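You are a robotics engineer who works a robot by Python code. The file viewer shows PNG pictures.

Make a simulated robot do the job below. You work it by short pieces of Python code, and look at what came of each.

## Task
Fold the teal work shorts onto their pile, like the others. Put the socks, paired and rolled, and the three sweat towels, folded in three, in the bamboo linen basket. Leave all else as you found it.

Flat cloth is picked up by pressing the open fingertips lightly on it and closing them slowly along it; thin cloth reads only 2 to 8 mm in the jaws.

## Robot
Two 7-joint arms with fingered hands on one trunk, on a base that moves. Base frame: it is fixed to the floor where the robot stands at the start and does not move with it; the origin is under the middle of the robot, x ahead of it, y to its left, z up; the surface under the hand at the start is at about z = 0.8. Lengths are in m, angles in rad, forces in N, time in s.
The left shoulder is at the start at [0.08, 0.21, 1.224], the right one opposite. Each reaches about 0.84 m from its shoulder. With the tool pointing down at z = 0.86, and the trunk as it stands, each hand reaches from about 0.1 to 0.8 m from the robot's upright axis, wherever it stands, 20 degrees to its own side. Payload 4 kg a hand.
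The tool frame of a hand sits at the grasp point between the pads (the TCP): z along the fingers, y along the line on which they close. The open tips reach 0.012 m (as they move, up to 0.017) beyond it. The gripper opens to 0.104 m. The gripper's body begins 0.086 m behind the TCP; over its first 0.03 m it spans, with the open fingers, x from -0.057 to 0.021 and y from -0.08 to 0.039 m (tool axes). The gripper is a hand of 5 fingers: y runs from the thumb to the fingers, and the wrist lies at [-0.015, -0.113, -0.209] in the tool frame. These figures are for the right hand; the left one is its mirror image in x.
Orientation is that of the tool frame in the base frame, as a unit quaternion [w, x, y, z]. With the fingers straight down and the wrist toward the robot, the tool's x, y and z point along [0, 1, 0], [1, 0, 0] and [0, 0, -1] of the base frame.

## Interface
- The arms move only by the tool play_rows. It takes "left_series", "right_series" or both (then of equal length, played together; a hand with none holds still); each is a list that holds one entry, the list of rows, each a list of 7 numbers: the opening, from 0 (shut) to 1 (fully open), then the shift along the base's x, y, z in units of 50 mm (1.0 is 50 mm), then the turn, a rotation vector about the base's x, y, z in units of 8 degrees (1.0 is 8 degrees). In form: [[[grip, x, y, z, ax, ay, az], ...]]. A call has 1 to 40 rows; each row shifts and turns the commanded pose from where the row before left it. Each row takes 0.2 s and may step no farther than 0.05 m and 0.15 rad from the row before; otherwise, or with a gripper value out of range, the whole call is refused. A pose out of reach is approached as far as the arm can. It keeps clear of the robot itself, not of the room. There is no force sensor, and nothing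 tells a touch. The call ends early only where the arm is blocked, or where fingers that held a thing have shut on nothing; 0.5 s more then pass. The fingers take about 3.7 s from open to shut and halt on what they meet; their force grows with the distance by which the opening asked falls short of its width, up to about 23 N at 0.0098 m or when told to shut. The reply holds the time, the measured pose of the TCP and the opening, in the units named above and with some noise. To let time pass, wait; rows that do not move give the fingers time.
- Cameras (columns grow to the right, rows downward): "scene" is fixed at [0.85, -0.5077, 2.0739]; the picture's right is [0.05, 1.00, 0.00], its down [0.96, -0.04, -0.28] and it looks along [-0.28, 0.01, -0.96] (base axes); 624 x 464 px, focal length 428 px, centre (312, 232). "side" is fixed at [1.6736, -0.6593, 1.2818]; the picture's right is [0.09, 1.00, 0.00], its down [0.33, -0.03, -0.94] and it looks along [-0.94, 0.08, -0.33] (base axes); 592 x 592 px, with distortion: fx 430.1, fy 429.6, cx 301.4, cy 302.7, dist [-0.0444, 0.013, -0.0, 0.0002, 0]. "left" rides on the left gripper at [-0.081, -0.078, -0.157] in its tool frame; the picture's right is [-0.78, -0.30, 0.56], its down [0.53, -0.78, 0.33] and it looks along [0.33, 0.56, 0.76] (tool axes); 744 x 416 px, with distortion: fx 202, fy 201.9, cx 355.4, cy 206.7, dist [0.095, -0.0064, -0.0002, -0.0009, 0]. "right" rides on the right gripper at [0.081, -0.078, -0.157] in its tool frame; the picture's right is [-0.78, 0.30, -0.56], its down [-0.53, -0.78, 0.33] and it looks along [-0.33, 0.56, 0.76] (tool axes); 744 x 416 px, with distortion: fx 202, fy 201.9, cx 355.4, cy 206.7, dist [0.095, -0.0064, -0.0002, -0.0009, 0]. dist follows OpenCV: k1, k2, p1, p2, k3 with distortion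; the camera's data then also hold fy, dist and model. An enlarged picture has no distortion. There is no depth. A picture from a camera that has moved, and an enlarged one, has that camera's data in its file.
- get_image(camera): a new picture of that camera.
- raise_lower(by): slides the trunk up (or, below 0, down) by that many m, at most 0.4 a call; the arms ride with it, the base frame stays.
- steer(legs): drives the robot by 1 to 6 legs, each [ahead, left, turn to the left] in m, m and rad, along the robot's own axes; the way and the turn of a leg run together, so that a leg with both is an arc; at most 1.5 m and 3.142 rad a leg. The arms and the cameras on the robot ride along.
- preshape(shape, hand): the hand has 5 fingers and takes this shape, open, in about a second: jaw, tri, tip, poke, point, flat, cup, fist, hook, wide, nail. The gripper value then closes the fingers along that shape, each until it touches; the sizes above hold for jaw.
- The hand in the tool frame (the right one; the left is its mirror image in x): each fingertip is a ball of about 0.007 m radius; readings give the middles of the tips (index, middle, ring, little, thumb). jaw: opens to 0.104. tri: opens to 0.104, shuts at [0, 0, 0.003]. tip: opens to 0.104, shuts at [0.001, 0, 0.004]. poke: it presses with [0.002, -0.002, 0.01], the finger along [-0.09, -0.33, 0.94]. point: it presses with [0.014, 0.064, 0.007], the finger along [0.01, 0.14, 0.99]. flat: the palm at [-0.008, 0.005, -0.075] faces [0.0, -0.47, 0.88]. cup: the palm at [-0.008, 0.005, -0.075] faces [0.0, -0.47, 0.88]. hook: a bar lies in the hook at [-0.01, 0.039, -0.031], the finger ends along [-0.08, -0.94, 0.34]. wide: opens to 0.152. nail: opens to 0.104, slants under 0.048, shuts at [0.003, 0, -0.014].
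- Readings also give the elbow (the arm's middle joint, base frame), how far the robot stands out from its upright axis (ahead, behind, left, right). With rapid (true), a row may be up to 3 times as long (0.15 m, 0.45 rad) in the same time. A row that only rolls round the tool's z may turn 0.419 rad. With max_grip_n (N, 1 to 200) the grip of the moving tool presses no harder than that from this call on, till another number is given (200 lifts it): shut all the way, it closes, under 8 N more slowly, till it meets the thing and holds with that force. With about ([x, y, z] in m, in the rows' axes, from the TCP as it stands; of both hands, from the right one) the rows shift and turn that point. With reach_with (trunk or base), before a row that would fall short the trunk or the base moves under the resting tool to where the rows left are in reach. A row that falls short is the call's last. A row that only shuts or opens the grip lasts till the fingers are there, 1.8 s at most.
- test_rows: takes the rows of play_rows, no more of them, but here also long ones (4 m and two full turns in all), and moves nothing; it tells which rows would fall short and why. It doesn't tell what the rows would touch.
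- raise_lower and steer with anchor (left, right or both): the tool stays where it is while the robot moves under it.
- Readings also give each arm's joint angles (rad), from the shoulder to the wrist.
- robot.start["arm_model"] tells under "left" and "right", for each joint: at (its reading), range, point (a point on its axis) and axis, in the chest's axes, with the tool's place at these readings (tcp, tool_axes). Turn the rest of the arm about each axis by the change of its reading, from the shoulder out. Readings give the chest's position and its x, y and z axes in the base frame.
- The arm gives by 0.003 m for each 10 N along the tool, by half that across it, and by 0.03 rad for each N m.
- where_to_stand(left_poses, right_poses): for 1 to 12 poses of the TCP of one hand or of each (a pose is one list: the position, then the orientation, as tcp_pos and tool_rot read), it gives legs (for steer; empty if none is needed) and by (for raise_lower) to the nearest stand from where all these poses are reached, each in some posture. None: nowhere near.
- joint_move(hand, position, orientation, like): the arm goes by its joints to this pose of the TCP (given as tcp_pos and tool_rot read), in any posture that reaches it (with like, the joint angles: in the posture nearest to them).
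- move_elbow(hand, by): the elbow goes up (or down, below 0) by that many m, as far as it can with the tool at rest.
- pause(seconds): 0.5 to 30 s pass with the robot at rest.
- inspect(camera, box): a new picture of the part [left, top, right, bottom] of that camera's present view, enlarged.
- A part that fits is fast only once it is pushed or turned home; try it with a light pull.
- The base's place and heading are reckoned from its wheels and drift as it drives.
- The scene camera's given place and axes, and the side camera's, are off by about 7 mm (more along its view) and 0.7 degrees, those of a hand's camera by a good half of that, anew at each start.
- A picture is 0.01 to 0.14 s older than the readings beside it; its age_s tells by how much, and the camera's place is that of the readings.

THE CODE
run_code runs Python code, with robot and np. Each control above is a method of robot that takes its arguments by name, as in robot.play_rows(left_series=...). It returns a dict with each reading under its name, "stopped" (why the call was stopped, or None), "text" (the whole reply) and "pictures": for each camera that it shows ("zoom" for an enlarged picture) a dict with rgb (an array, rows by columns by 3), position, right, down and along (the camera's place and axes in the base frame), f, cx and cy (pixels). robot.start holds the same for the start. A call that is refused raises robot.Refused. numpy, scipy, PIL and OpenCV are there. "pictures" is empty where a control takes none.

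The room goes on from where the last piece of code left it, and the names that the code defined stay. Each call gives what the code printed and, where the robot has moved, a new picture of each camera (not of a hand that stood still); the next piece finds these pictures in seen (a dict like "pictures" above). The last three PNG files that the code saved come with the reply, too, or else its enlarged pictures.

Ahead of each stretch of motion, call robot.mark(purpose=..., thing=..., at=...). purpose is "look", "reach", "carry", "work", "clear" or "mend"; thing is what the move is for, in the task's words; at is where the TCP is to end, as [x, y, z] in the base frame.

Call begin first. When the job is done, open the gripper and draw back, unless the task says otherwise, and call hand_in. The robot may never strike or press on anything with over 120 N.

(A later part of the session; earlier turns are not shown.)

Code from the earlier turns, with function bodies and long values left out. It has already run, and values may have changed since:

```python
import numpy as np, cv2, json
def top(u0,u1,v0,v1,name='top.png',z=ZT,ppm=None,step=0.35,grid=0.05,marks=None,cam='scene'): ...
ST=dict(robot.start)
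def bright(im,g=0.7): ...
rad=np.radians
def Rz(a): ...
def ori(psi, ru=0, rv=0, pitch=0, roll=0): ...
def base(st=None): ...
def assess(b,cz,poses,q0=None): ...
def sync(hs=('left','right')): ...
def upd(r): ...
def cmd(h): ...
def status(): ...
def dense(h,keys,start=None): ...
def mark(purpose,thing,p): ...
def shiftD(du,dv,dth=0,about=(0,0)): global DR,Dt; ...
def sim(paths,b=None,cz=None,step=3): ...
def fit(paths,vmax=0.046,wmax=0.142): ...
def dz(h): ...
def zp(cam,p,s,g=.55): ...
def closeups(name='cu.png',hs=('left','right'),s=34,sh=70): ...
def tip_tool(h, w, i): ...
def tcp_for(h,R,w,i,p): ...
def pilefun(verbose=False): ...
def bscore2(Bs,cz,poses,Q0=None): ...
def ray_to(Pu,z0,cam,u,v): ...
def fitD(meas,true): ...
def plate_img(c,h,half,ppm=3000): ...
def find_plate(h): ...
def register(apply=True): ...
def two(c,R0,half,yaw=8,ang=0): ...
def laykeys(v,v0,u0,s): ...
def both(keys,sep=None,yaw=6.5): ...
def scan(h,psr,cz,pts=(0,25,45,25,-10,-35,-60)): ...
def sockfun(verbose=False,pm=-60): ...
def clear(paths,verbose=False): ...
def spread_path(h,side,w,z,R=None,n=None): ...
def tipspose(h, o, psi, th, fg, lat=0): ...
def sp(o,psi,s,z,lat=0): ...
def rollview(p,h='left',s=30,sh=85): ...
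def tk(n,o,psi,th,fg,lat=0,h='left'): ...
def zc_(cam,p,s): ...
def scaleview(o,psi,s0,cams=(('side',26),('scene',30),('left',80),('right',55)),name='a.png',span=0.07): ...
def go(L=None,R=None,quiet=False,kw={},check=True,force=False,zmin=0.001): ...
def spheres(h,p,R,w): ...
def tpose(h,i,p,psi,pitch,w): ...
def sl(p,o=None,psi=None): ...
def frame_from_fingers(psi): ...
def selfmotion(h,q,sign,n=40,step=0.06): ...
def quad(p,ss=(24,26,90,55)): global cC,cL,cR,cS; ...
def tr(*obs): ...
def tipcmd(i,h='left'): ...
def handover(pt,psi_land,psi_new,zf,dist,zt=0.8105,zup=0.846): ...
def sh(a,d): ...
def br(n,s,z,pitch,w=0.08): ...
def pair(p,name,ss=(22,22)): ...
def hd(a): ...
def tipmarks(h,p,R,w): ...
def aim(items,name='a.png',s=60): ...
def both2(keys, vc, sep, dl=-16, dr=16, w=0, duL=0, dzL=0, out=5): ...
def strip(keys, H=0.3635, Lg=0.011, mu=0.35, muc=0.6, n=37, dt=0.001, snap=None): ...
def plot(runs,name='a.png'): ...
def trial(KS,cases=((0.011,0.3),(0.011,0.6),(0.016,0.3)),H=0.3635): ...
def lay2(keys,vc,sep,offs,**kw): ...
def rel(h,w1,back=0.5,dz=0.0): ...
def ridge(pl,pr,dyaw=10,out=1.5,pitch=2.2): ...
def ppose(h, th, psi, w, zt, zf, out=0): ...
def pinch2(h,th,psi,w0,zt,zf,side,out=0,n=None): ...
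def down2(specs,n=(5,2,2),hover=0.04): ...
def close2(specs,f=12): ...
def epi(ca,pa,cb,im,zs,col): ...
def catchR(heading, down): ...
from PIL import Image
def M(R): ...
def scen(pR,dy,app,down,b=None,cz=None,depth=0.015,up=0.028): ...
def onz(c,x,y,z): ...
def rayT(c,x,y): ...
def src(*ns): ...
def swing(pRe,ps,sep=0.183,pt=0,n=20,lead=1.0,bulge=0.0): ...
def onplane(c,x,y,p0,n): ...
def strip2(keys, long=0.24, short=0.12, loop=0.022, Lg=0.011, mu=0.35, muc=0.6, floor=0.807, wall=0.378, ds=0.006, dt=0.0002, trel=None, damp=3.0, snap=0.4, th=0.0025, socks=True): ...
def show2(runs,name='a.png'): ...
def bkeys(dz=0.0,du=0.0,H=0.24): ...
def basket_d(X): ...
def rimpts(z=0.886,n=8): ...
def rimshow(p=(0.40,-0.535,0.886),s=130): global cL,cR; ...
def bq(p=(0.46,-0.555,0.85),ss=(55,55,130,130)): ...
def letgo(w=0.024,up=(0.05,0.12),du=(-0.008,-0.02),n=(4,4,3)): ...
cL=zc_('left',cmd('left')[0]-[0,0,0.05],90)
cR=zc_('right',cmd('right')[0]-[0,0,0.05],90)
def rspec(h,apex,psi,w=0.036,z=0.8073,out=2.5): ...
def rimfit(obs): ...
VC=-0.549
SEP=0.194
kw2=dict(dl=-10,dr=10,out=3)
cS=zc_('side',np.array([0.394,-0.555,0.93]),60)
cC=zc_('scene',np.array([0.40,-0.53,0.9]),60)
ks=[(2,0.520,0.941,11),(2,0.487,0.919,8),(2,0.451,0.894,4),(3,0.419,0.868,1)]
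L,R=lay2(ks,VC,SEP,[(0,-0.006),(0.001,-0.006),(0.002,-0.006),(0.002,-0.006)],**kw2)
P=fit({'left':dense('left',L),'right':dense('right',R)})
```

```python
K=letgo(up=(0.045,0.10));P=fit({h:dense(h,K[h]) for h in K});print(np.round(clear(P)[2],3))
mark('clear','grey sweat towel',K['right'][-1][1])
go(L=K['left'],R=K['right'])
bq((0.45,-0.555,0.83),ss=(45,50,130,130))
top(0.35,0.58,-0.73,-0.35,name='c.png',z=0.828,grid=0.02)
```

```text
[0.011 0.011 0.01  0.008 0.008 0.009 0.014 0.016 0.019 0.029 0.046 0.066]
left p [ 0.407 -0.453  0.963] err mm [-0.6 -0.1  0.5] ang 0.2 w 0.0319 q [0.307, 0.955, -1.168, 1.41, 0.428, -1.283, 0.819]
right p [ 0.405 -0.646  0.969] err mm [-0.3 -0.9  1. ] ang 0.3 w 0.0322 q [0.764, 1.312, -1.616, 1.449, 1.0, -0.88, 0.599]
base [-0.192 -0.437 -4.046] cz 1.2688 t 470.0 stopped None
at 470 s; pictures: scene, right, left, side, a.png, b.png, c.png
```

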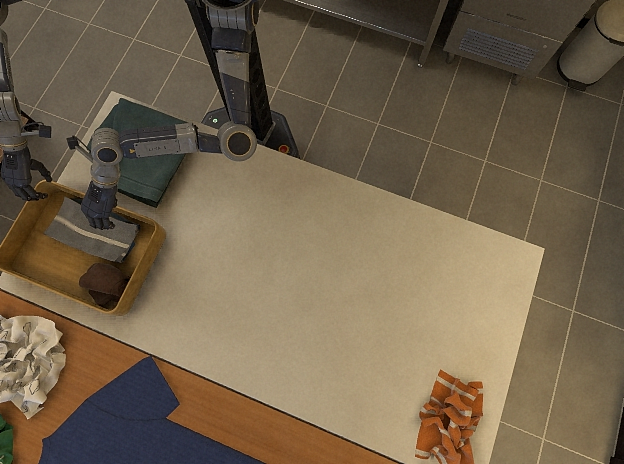

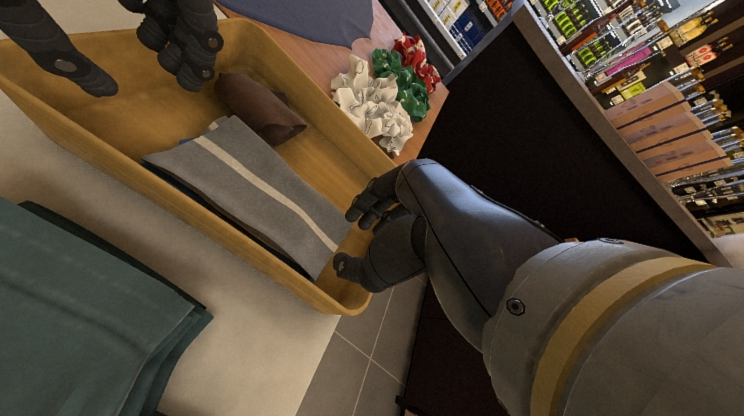

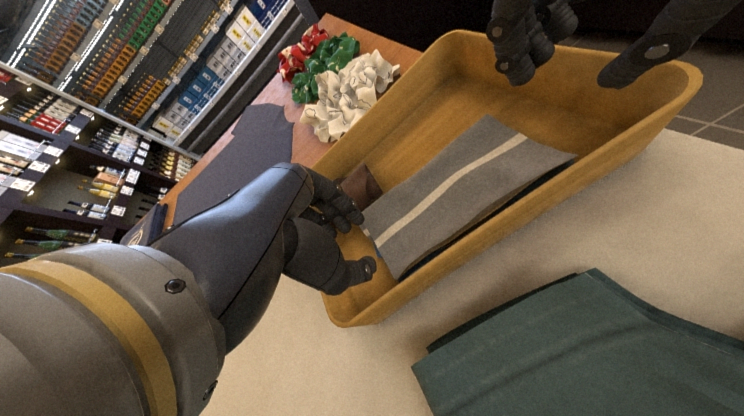

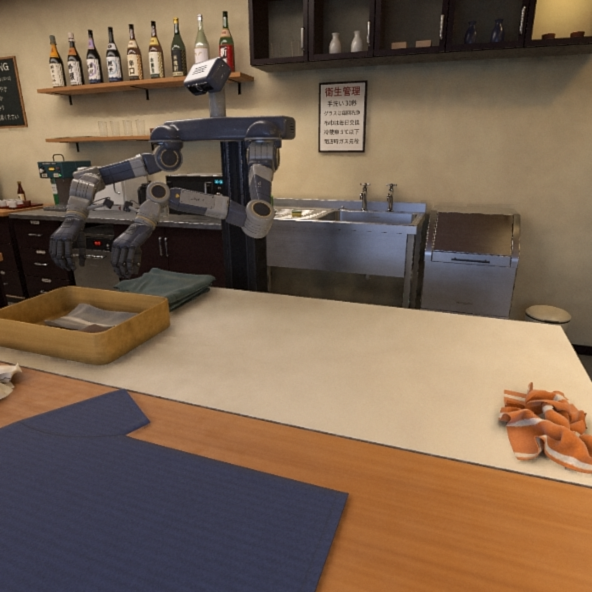

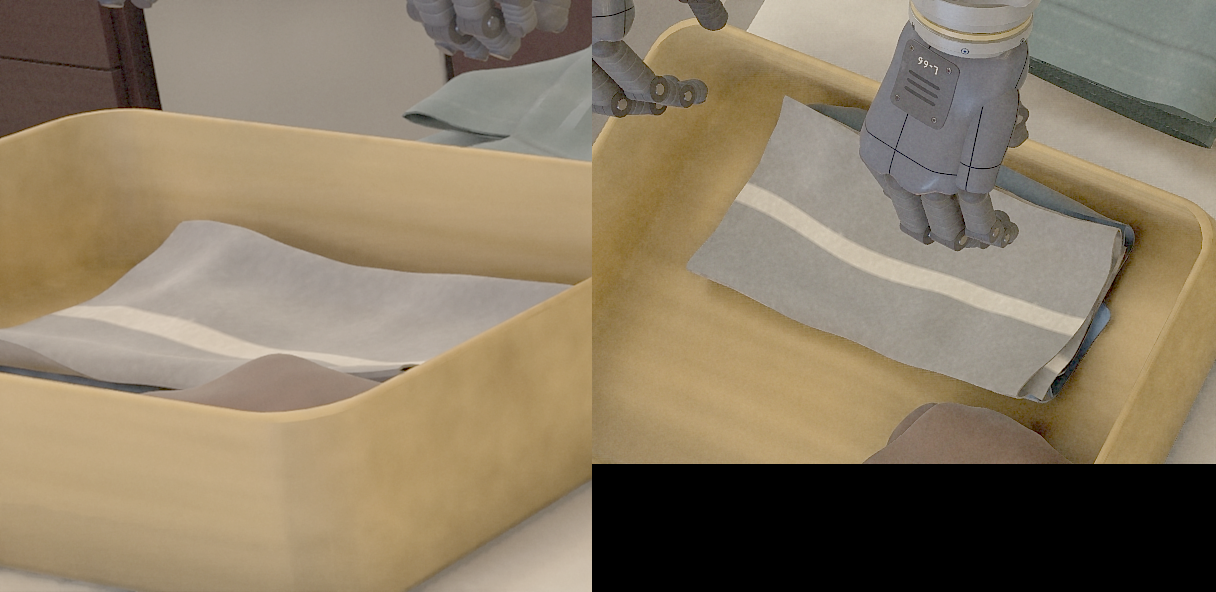

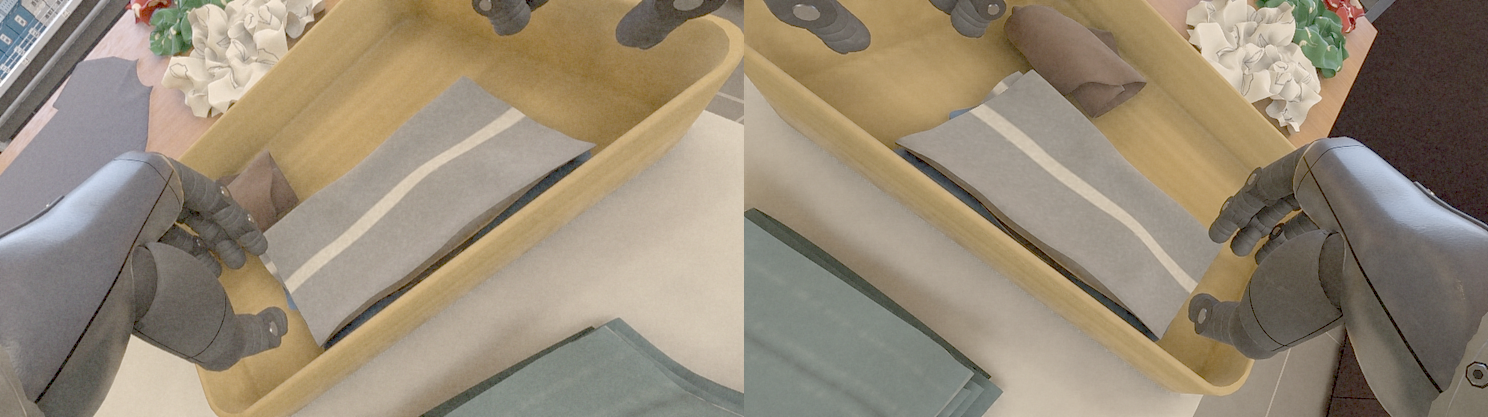

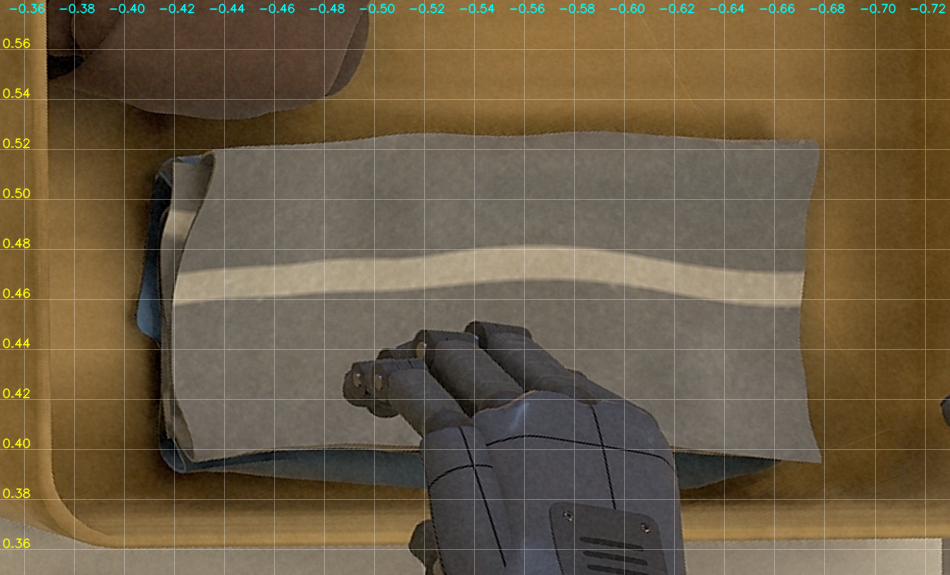

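```python
def leg2(b0,b):
    dth=rad(b[2]-b0[2]);d=Rz(-rad(b0[2])-dth/2)[:2,:2]@(np.array(b[:2])-b0[:2])
    if abs(dth)>1e-4:d*=dth/2/np.sin(dth/2)
    return [float(d[0]),float(d[1]),float(dth)]
b0=base();b2=np.array([-0.18,0.445,13.0]);b1=np.array([-0.192,0.0,4.5])
pRo,RRo,_=ppose('right',[0.461,0.565],10,0.034,0.8073,0.8073,1.5)
print(assess([-0.195,0.45,13],1.27,{'right':(pRo,RRo),'left':(np.array([0.47,0.70,0.811]),ori(-5,pitch=2))})[0])
mark('reach','orange sweat towel',[0.42,0.47,0.97])
r=robot.steer(legs=[leg2(b0,b1),leg2(b1,b2)]);upd(r);sync();status()
register();sync();status()
quad(np.array([0.47,0.62,0.82]),ss=(40,36,75,50))
Image.fromarray(bright(cR['rgb'],.6)).resize((1488,832)).save('c.png')
```

```text
{'right': {'e': np.float64(0.0), 'm': np.float64(0.42), 'j': 3, 'el': np.float64(0.46), 'ez': np.float64(1.13)}, 'left': {'e': np.float64(0.0), 'm': np.float64(0.38), 'j': 3, 'el': np.float64(0.42), 'ez': np.float64(1.1)}, 'gap': np.float64(-0.038)}
left p [0.406 0.603 0.963] err mm [0. 0. 0.] ang 0.0 w 0.0319 q [0.307, 0.955, -1.168, 1.41, 0.426, -1.285, 0.819]
right p [0.457 0.418 0.969] err mm [0. 0. 0.] ang 0.0 w 0.0323 q [0.759, 1.314, -1.616, 1.449, 1.0, -0.883, 0.6]
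base [-0.167  0.449 11.711] cz 1.2688 t 475.5 stopped None
left off mm [-22.2   7.1] ncc 0.82
right off mm [-18.8   9.4] ncc 0.83
shift [-0.021  0.008] turn 0.9399038947883972
left p [0.384 0.61  0.963] err mm [0. 0. 0.] ang 0.0 w 0.0319 q [0.307, 0.955, -1.168, 1.41, 0.426, -1.285, 0.819]
right p [0.438 0.427 0.969] err mm [0. 0. 0.] ang 0.0 w 0.0323 q [0.759, 1.314, -1.616, 1.449, 1.0, -0.883, 0.6]
base [-0.187  0.448 12.651] cz 1.2688 t 475.5 stopped None
at 475 s; pictures: scene, right, left, side, a.png, b.png, c.png
```

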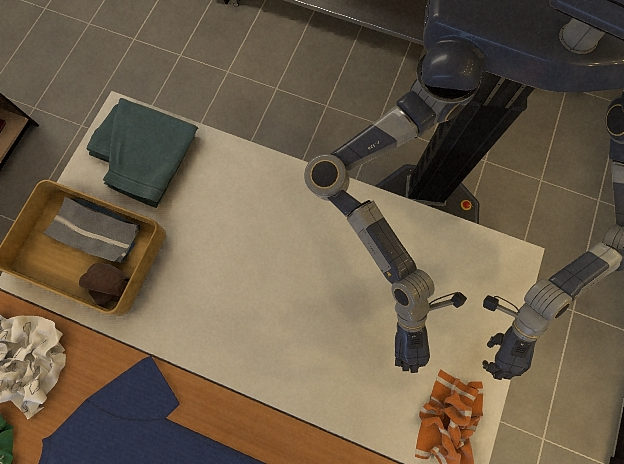

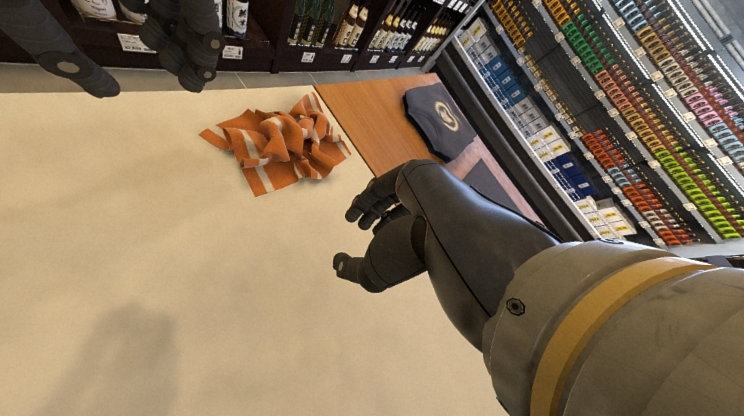

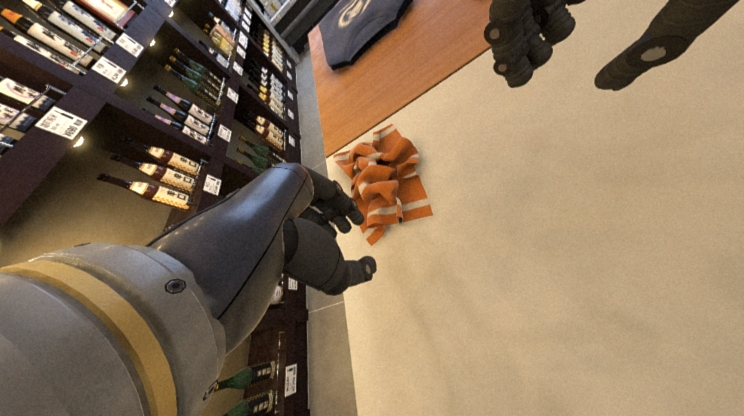

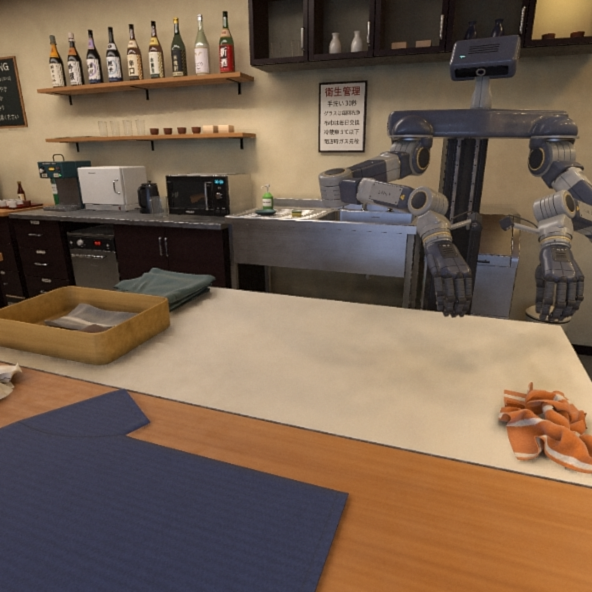

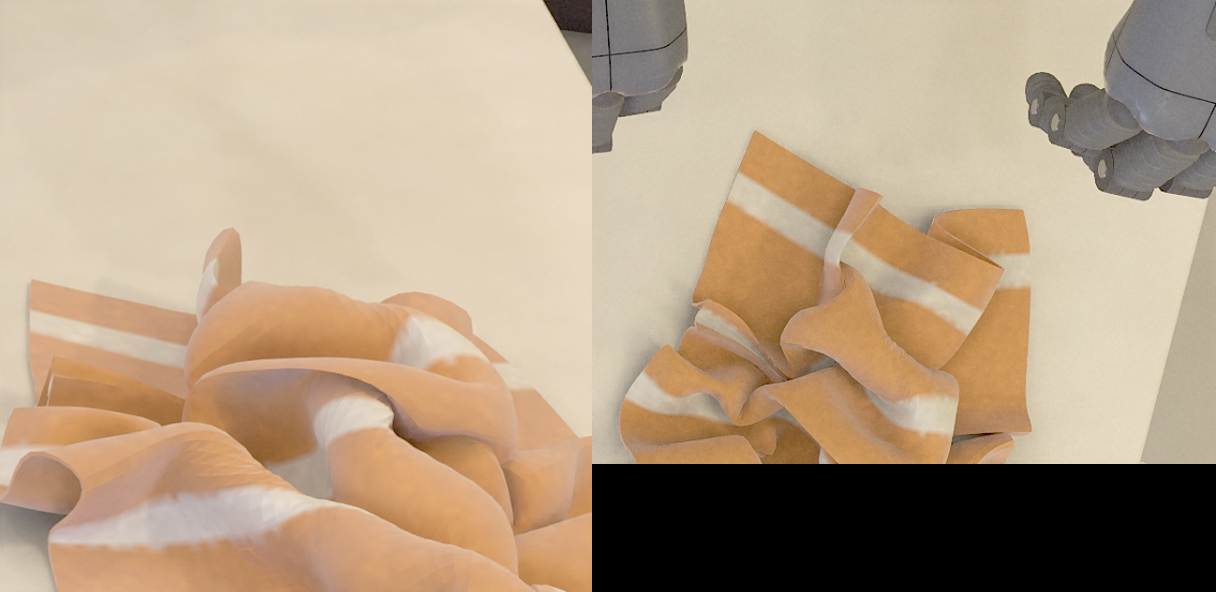

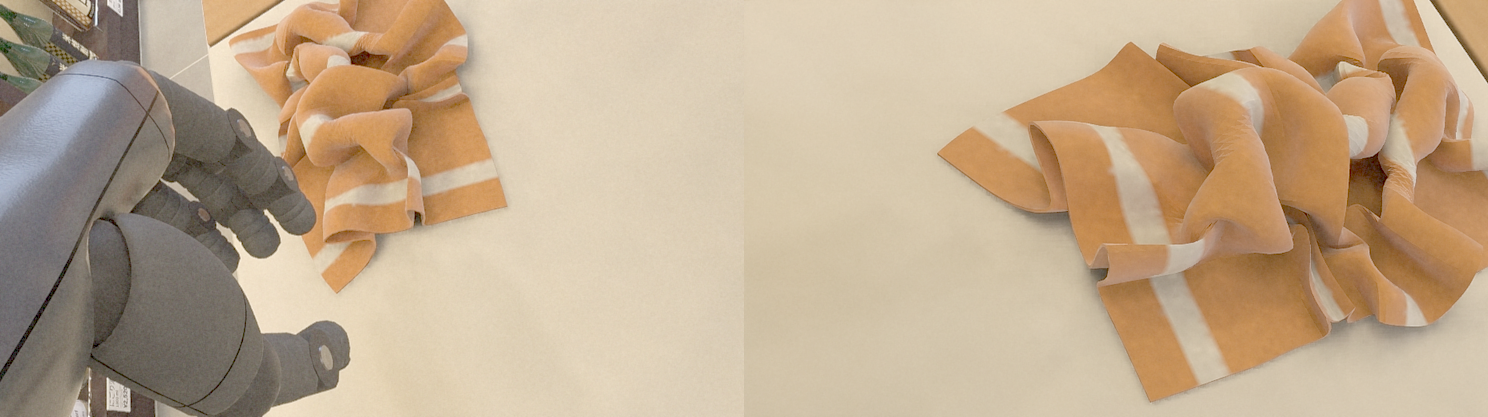

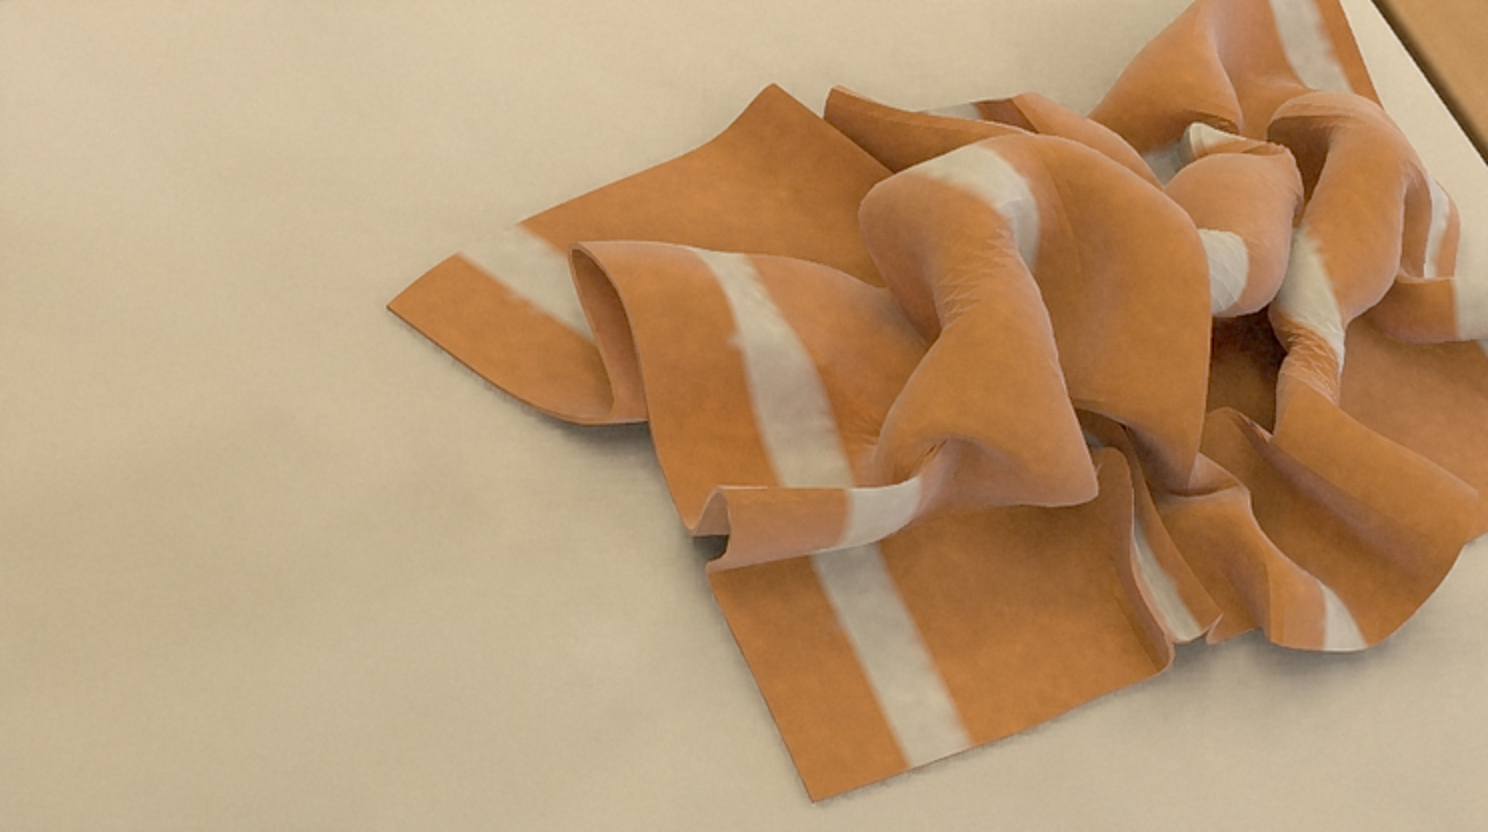

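```python
cr=onz(cC,756-592,130,0.803);print(cr,onz(cR,812/2,801/2,0.803),onz(cL,507,207,0.803))
specR=([0.4595,0.5645],7,0.034,0.8073,0.8073,-1,1.5)
pRg,RRg,wR=ppose('right',*specR[:5],specR[6])
Lk=[(7,[0.425,0.765,0.885],ori(-8,ru=-4,pitch=3),0.034)]
Rk=[(5,pRg+[-0.012,-0.018,0.065],RRg,wR),(2,pRg+[-0.003,-0.002,0.035],RRg,wR)]
P=fit({'left':dense('left',Lk),'right':dense('right',Rk+[(3,pRg,RRg,wR)])});print(np.round(clear(P)[0],3));sim(P,step=5)
mark('reach','orange sweat towel',pRg)
go(L=Lk,R=Rk)
aim([('right',pRg,RRg,wR)],name='a.png',s=60)
```

```text
[0.453 0.554 0.803] [0.45  0.551 0.803] [0.446 0.552 0.803]
[0.011 0.007 0.011 0.019 0.03  0.042 0.057 0.063 0.069 0.075]
4 {'left': (0.0, 1.09, 5.0, 1.14, 1.08), 'right': (0.0, 0.84, 3.0, 0.88, 1.14), 'gap': 0.028}
9 {'left': (0.0, 0.91, 3.0, 0.95, 1.09), 'right': (0.0, 0.48, 3.0, 0.51, 1.12), 'gap': 0.065}
Traceback (most recent call last):
  File "code203", line 8, in <module>
    go(L=Lk,R=Rk)
    ~~^^^^^^^^^^^
  File "code65", line 7, in go
    if not force and (G.min()<0.008 or Z.min()<zmin or Bk.min()<0.004): raise RuntimeError(f'clearance: hands {G.min():.3f}@{G.argmin()} table {Z.min():.3f}@{Z.argmin()} basket {Bk.min():.3f}@{Bk.argmin()}; nothing moved')
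                                                                        ^^^^^^^^^^^^^^^^^^^^^^^^^^^^^^^^^^^^^^^^^^^^^^^^^^^^^^^^^^^^^^^^^^^^^^^^^^^^^^^^^^^^^^^^^^^^^^^^^^^^^^^^^^^^^^^^^^^^^^^^^^^^^^^^^^^^^^^^^^^^^^^^^^^^^^
RuntimeError: clearance: hands 0.007@1 table 0.050@6 basket 0.729@0; nothing moved
at 475 s; pictures: none, as the robot has not moved
```

```python
specR=([0.458,0.5655],7,0.034,0.8073,0.8073,-1,1.5)
pRg,RRg,wR=ppose('right',*specR[:5],specR[6])
Lk=[(5,[0.425,0.765,0.885],ori(-8,ru=-4,pitch=3),0.034)]
Rk=[(2,[0.447,0.455,0.945],ori(17,ru=2,pitch=2),0.034),(4,pRg+[-0.012,-0.018,0.065],RRg,wR),(2,pRg+[-0.003,-0.002,0.035],RRg,wR)]
P=fit({'left':dense('left',Lk),'right':dense('right',Rk)});print(np.round(clear(P)[0],3))
mark('reach','orange sweat towel',pRg)
go(L=Lk,R=Rk)
aim([('right',pRg,RRg,wR)],name='a.png',s=60)
```

```text
[0.04  0.052 0.06  0.064 0.071 0.057 0.053 0.056]
left p [0.425 0.765 0.885] err mm [ 0.3 -0.4 -0.3] ang 0.4 w 0.0337 q [0.543, 0.949, -1.148, 0.981, 0.946, -0.812, -0.063]
right p [0.479 0.566 0.845] err mm [-0.2 -0.6 -1.2] ang 0.4 w 0.0342 q [0.07, 1.126, -1.559, 0.74, 0.616, -0.841, 1.161]
base [-0.187  0.448 12.651] cz 1.2685 t 478.1 stopped None
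at 478 s; pictures: scene, right, left, side, a.png
```

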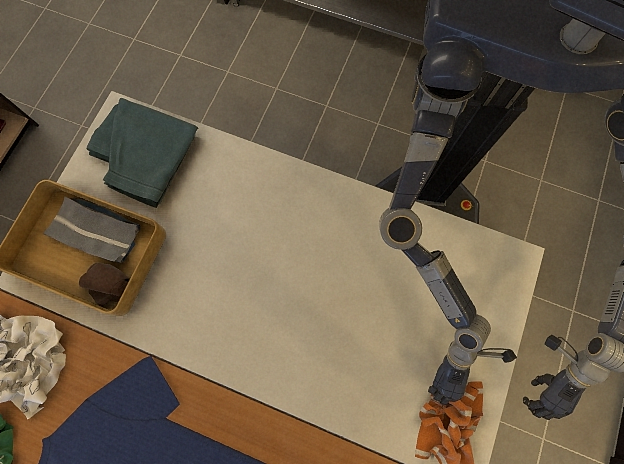

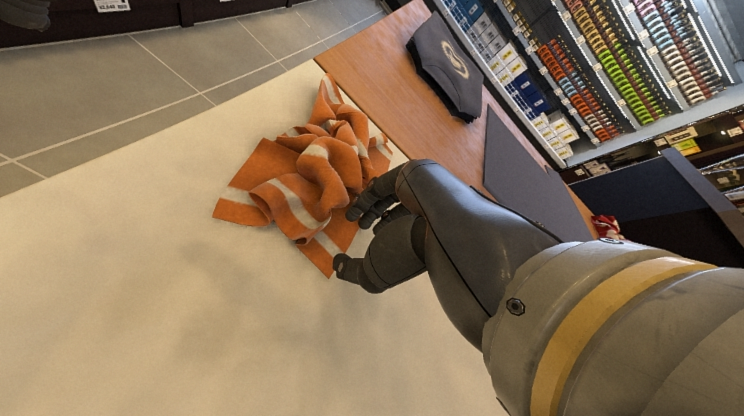

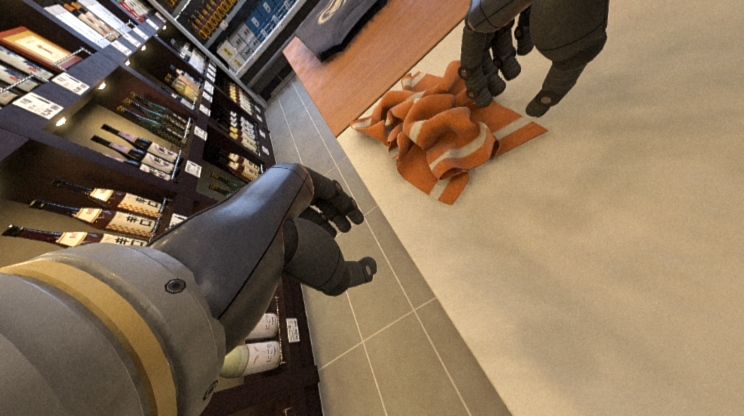

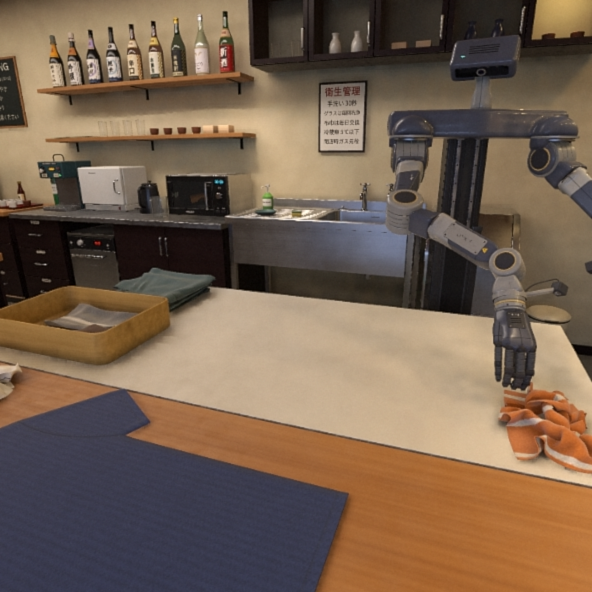

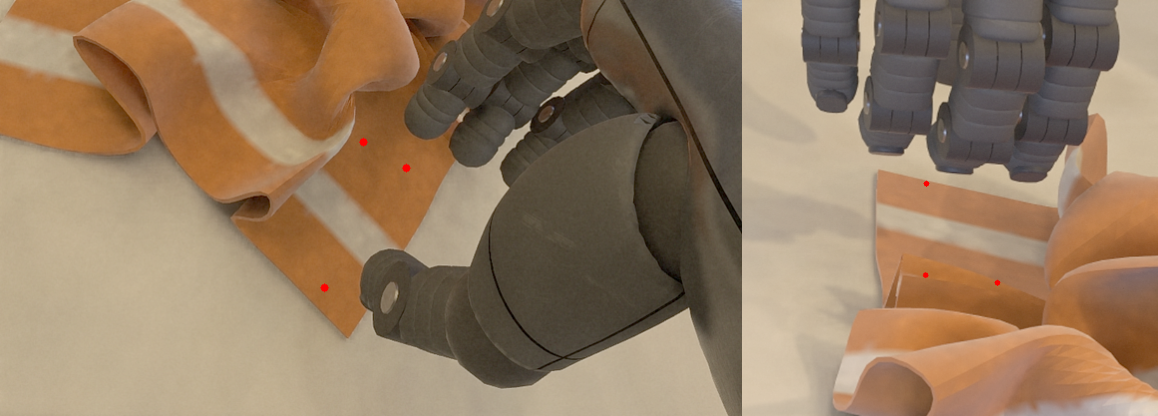

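```python
specR=([0.4595,0.5655],7,0.034,0.8073,0.8073,-1,1.5)
pRg,RRg,wR=ppose('right',*specR[:5],specR[6])
go(R=[(2,pRg+[0,0,0.011],RRg,wR),(2,pRg,RRg,wR)])
mark('work','orange sweat towel',pRg)
close2({'right':specR})
p,R=cmd('right')
if ST['right_grip_width']>0.003:
    mark('work','orange sweat towel',[0.455,0.475,0.845])
    go(R=[(2,p+[-0.001,-0.003,0.012],R,0),(6,[0.452,0.475,0.842],ori(16,ru=3,pitch=4),0)])
quad(np.array([0.47,0.62,0.82]),ss=(50,45,75,70))
Image.fromarray(bright(cL['rgb'],.6)).resize((1488,832)).save('c.png')
```

```text
left p [0.425 0.764 0.885] err mm [-0.4 -0.5 -0.1] ang 0.4 w 0.0337 q [0.541, 0.949, -1.147, 0.977, 0.946, -0.81, -0.065]
right p [0.484 0.569 0.813] err mm [-0.1  0.3  2.1] ang 0.4 w 0.0346 q [-0.014, 1.082, -1.534, 0.572, 0.621, -0.738, 1.131]
base [-0.187  0.448 12.651] cz 1.2687 t 479.4 stopped None
left p [0.425 0.765 0.885] err mm [ 0.  -0.3 -0.2] ang 0.4 w 0.0337 q [0.541, 0.948, -1.148, 0.977, 0.946, -0.808, -0.065]
right p [0.471 0.566 0.811] err mm [ 0.2 -0.4  0.4] ang 0.4 w 0.0097 q [0.038, 1.068, -1.604, 0.691, 0.525, -0.778, 1.272]
base [-0.187  0.448 12.651] cz 1.2694 t 481.9 stopped None
left p [0.425 0.764 0.885] err mm [ 0.2 -1.1 -0.2] ang 0.4 w 0.0337 q [0.541, 0.948, -1.147, 0.976, 0.946, -0.808, -0.066]
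right p [0.452 0.474 0.842] err mm [-0.2 -1.4 -0.5] ang 0.3 w 0.0018 q [0.524, 1.072, -1.726, 1.162, 0.511, -0.733, 1.086]
base [-0.187  0.448 12.651] cz 1.2695 t 484.0 stopped None
at 484 s; pictures: scene, right, side, a.png, b.png, c.png
```

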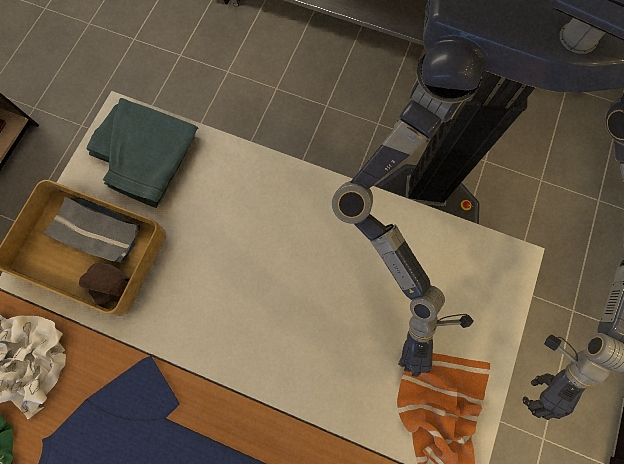

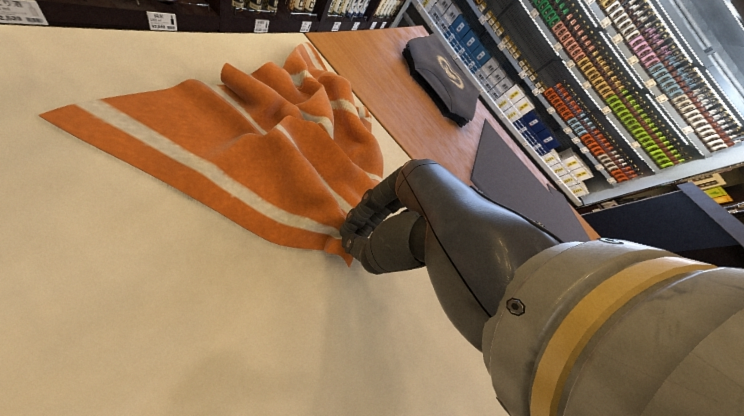

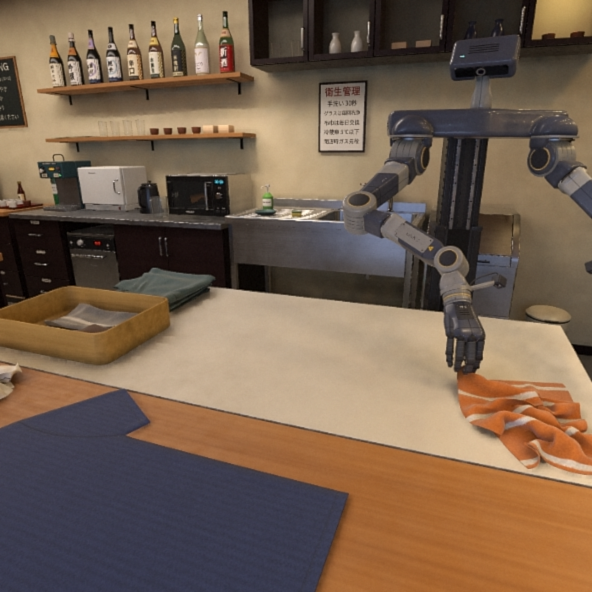

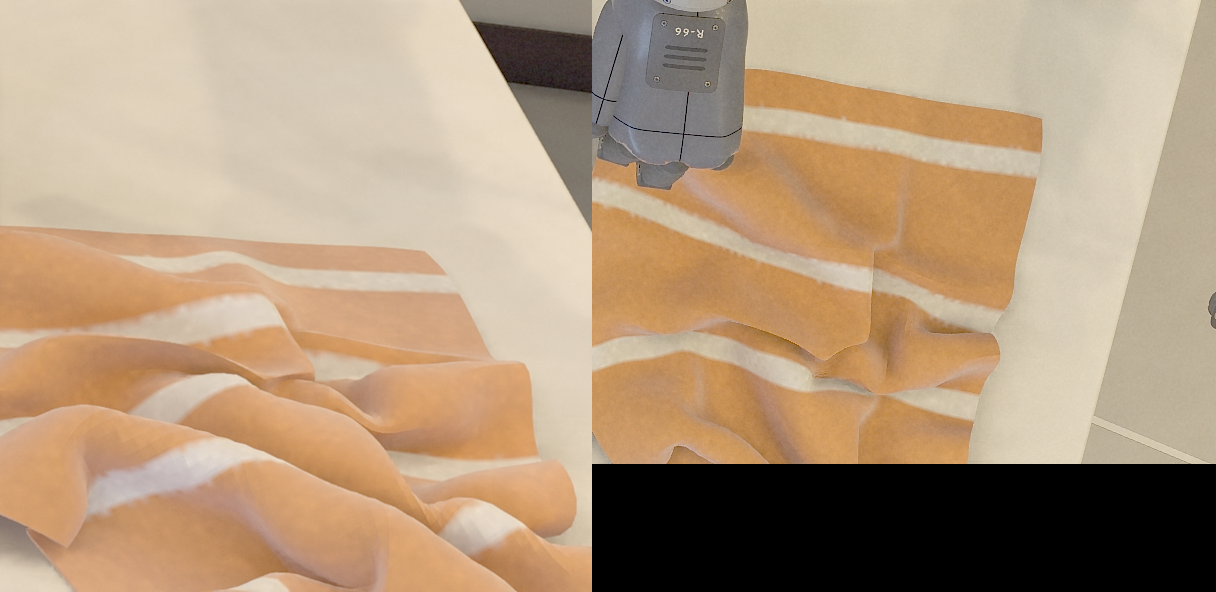

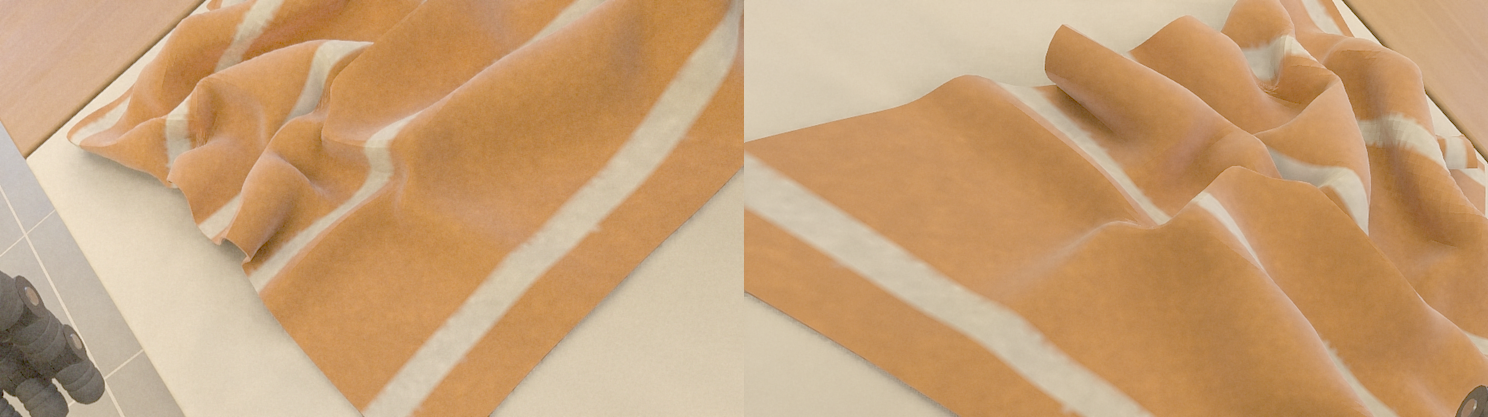

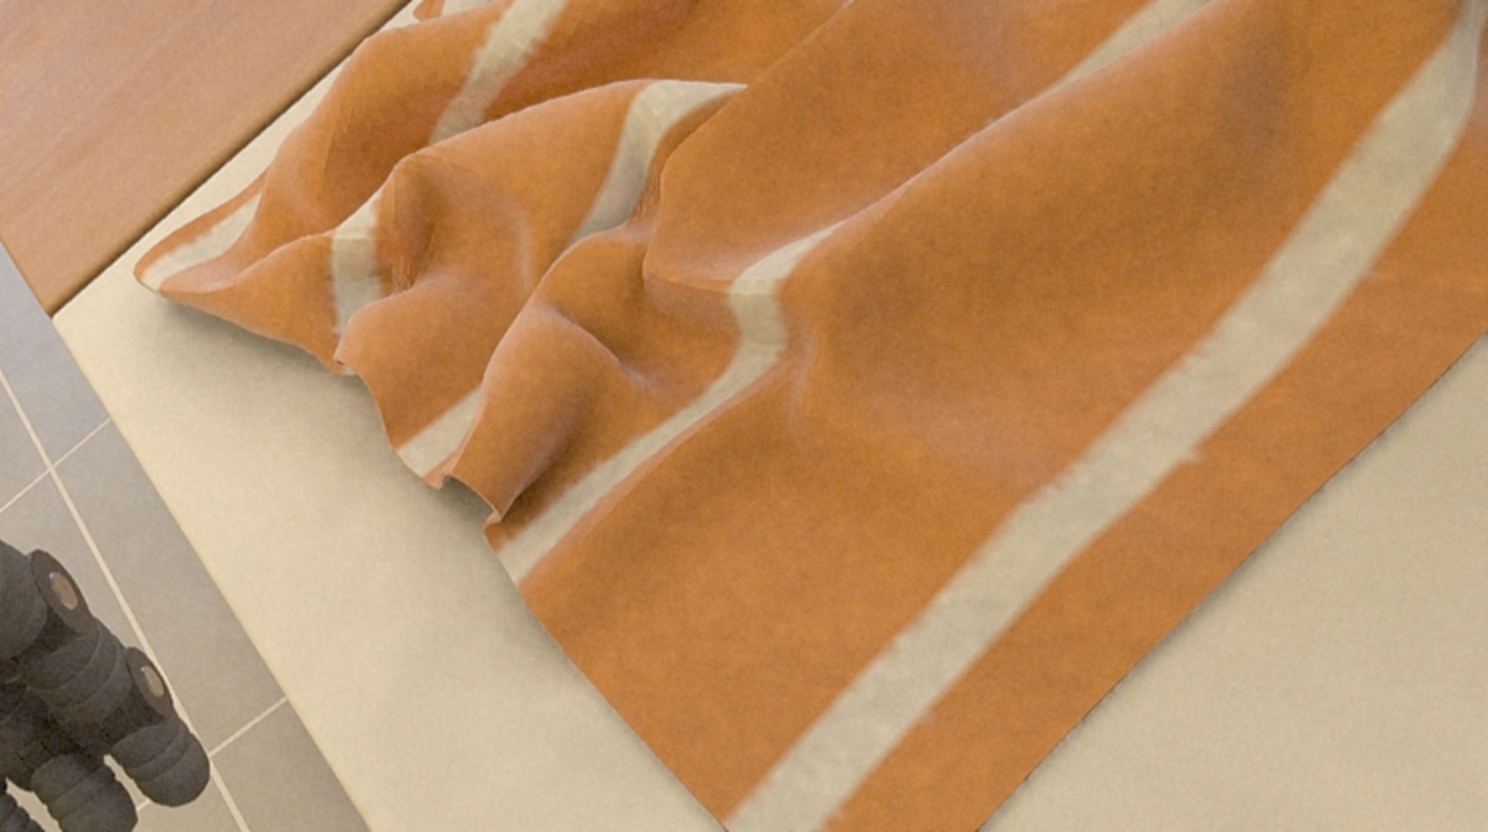

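```python
cl=onz(cC,1042-592,118,0.803);e1=onz(cC,920-592,99,0.803);e2=onz(cC,1027-592,215,0.803)
print(cl,e1,e2,np.degrees(np.arctan2(*(e2-cl)[[1,0]])),np.degrees(np.arctan2(*(cl-e1)[[1,0]])))
a_=(e2-cl)/np.linalg.norm(e2-cl);b_=(e1-cl)/np.linalg.norm(e1-cl)
th=cl+0.005*a_+0.014*b_;psiL=4
specL=(th[:2],psiL,0.034,0.8073,0.8073,-1,1.5)
pLg,RLg,wL=ppose('left',*specL[:5],specL[6]);print(pLg)
Lk=[(5,pLg+[-0.002,0.004,0.035],RLg,wL)]
P=fit({'left':dense('left',Lk+[(3,pLg,RLg,wL)])});print(np.round(clear(P)[0],3))
closeups('b.png',hs=('right',),s=22,sh=45)
```

```text
[0.385 0.679 0.803] [0.4   0.615 0.803] [0.436 0.685 0.803] 6.2433179261360925 103.03587225452483
[0.417 0.668 0.811]
[0.109 0.076 0.05  0.031 0.022 0.02  0.02  0.023]
at 484 s; pictures: b.png
```

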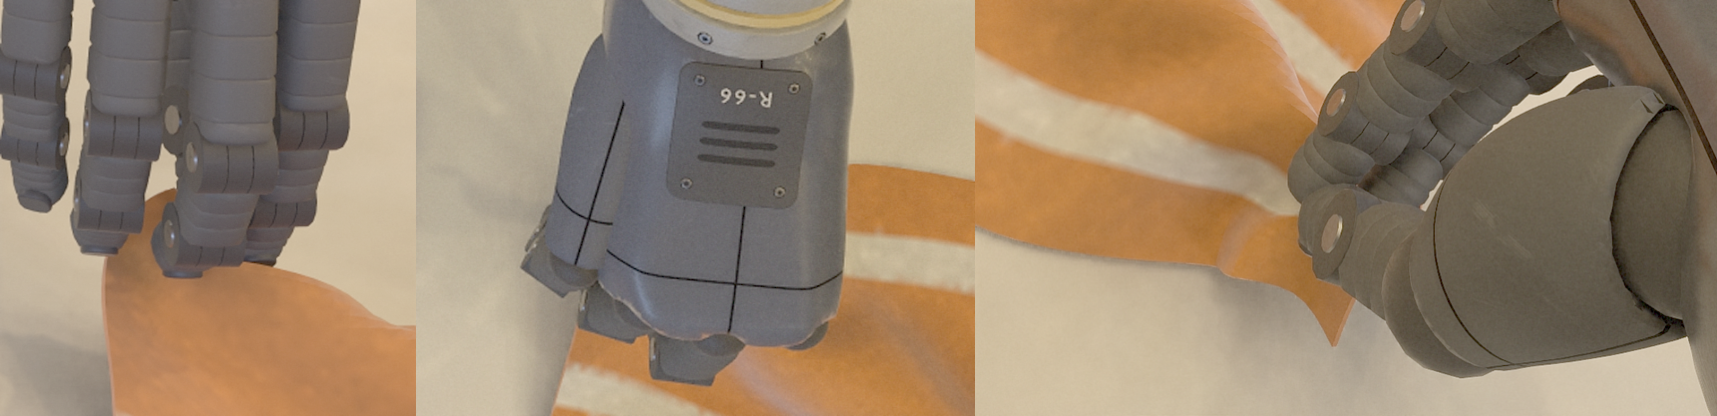

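```python
specL=(th[:2]+[-0.001,0],0,0.034,0.8073,0.8073,-1,1.5)
pLg,RLg,wL=ppose('left',*specL[:5],specL[6])
mark('reach','orange sweat towel',pLg)
go(L=[(5,pLg+[-0.002,0.004,0.033],RLg,wL)])
aim([('left',pLg,RLg,wL)],name='a.png',s=60)
```

```text
left p [0.414 0.67  0.844] err mm [-0.1 -0.8  0.2] ang 0.3 w 0.0337 q [0.36, 0.85, -1.206, 1.049, 0.504, -0.841, 0.494]
right p [0.452 0.474 0.842] err mm [-0.4 -1.1 -0.1] ang 0.3 w 0.0018 q [0.525, 1.072, -1.726, 1.164, 0.513, -0.735, 1.086]
base [-0.187  0.448 12.651] cz 1.2691 t 486.2 stopped None
at 486 s; pictures: scene, left, side, a.png
```

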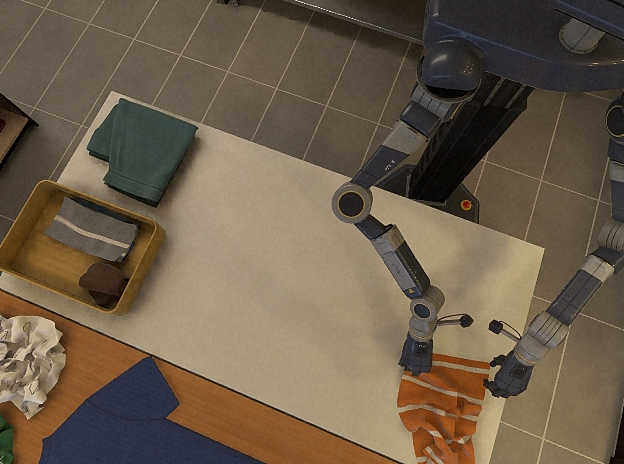

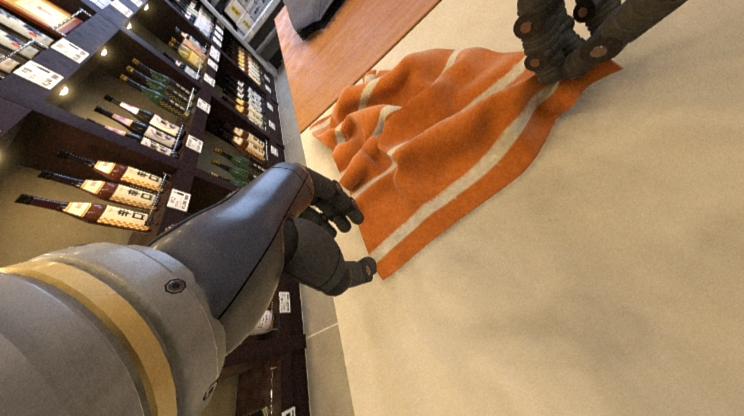

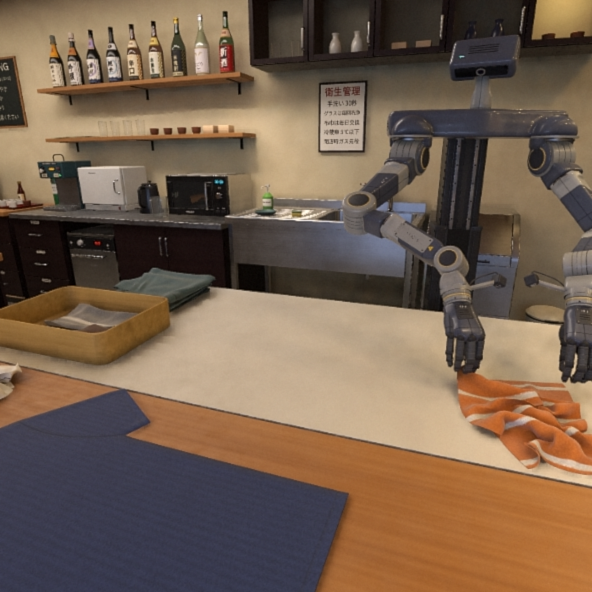

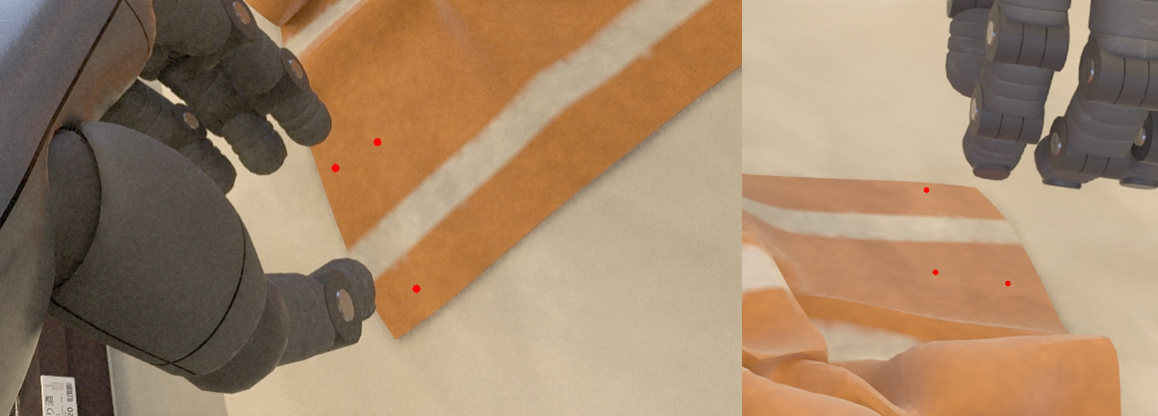

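```python
specL=(th[:2]+[-0.001,-0.002],0,0.034,0.8073,0.8073,-1,1.5)
pLg,RLg,wL=ppose('left',*specL[:5],specL[6])
go(L=[(2,pLg+[0,0,0.011],RLg,wL),(2,pLg,RLg,wL)])
mark('work','orange sweat towel',pLg)
close2({'left':specL})
closeups('a.png',hs=('left',),s=22,sh=45)
```

```text
left p [0.417 0.664 0.813] err mm [ 0.6 -0.6  2.4] ang 0.3 w 0.0343 q [0.304, 0.826, -1.196, 0.941, 0.485, -0.752, 0.497]
right p [0.451 0.474 0.842] err mm [-1.  -1.3  0.4] ang 0.3 w 0.0018 q [0.525, 1.072, -1.726, 1.164, 0.513, -0.735, 1.086]
base [-0.187  0.448 12.651] cz 1.2692 t 487.4 stopped None
left p [0.403 0.664 0.812] err mm [ 0.6 -0.4  1.5] ang 0.1 w 0.0 q [0.368, 0.766, -1.215, 1.037, 0.401, -0.756, 0.529]
right p [0.451 0.473 0.842] err mm [-0.7 -1.6 -0.4] ang 0.3 w 0.0018 q [0.525, 1.072, -1.726, 1.162, 0.513, -0.733, 1.086]
base [-0.187  0.448 12.651] cz 1.2691 t 490.7 stopped None
at 491 s; pictures: scene, left, side, a.png
```

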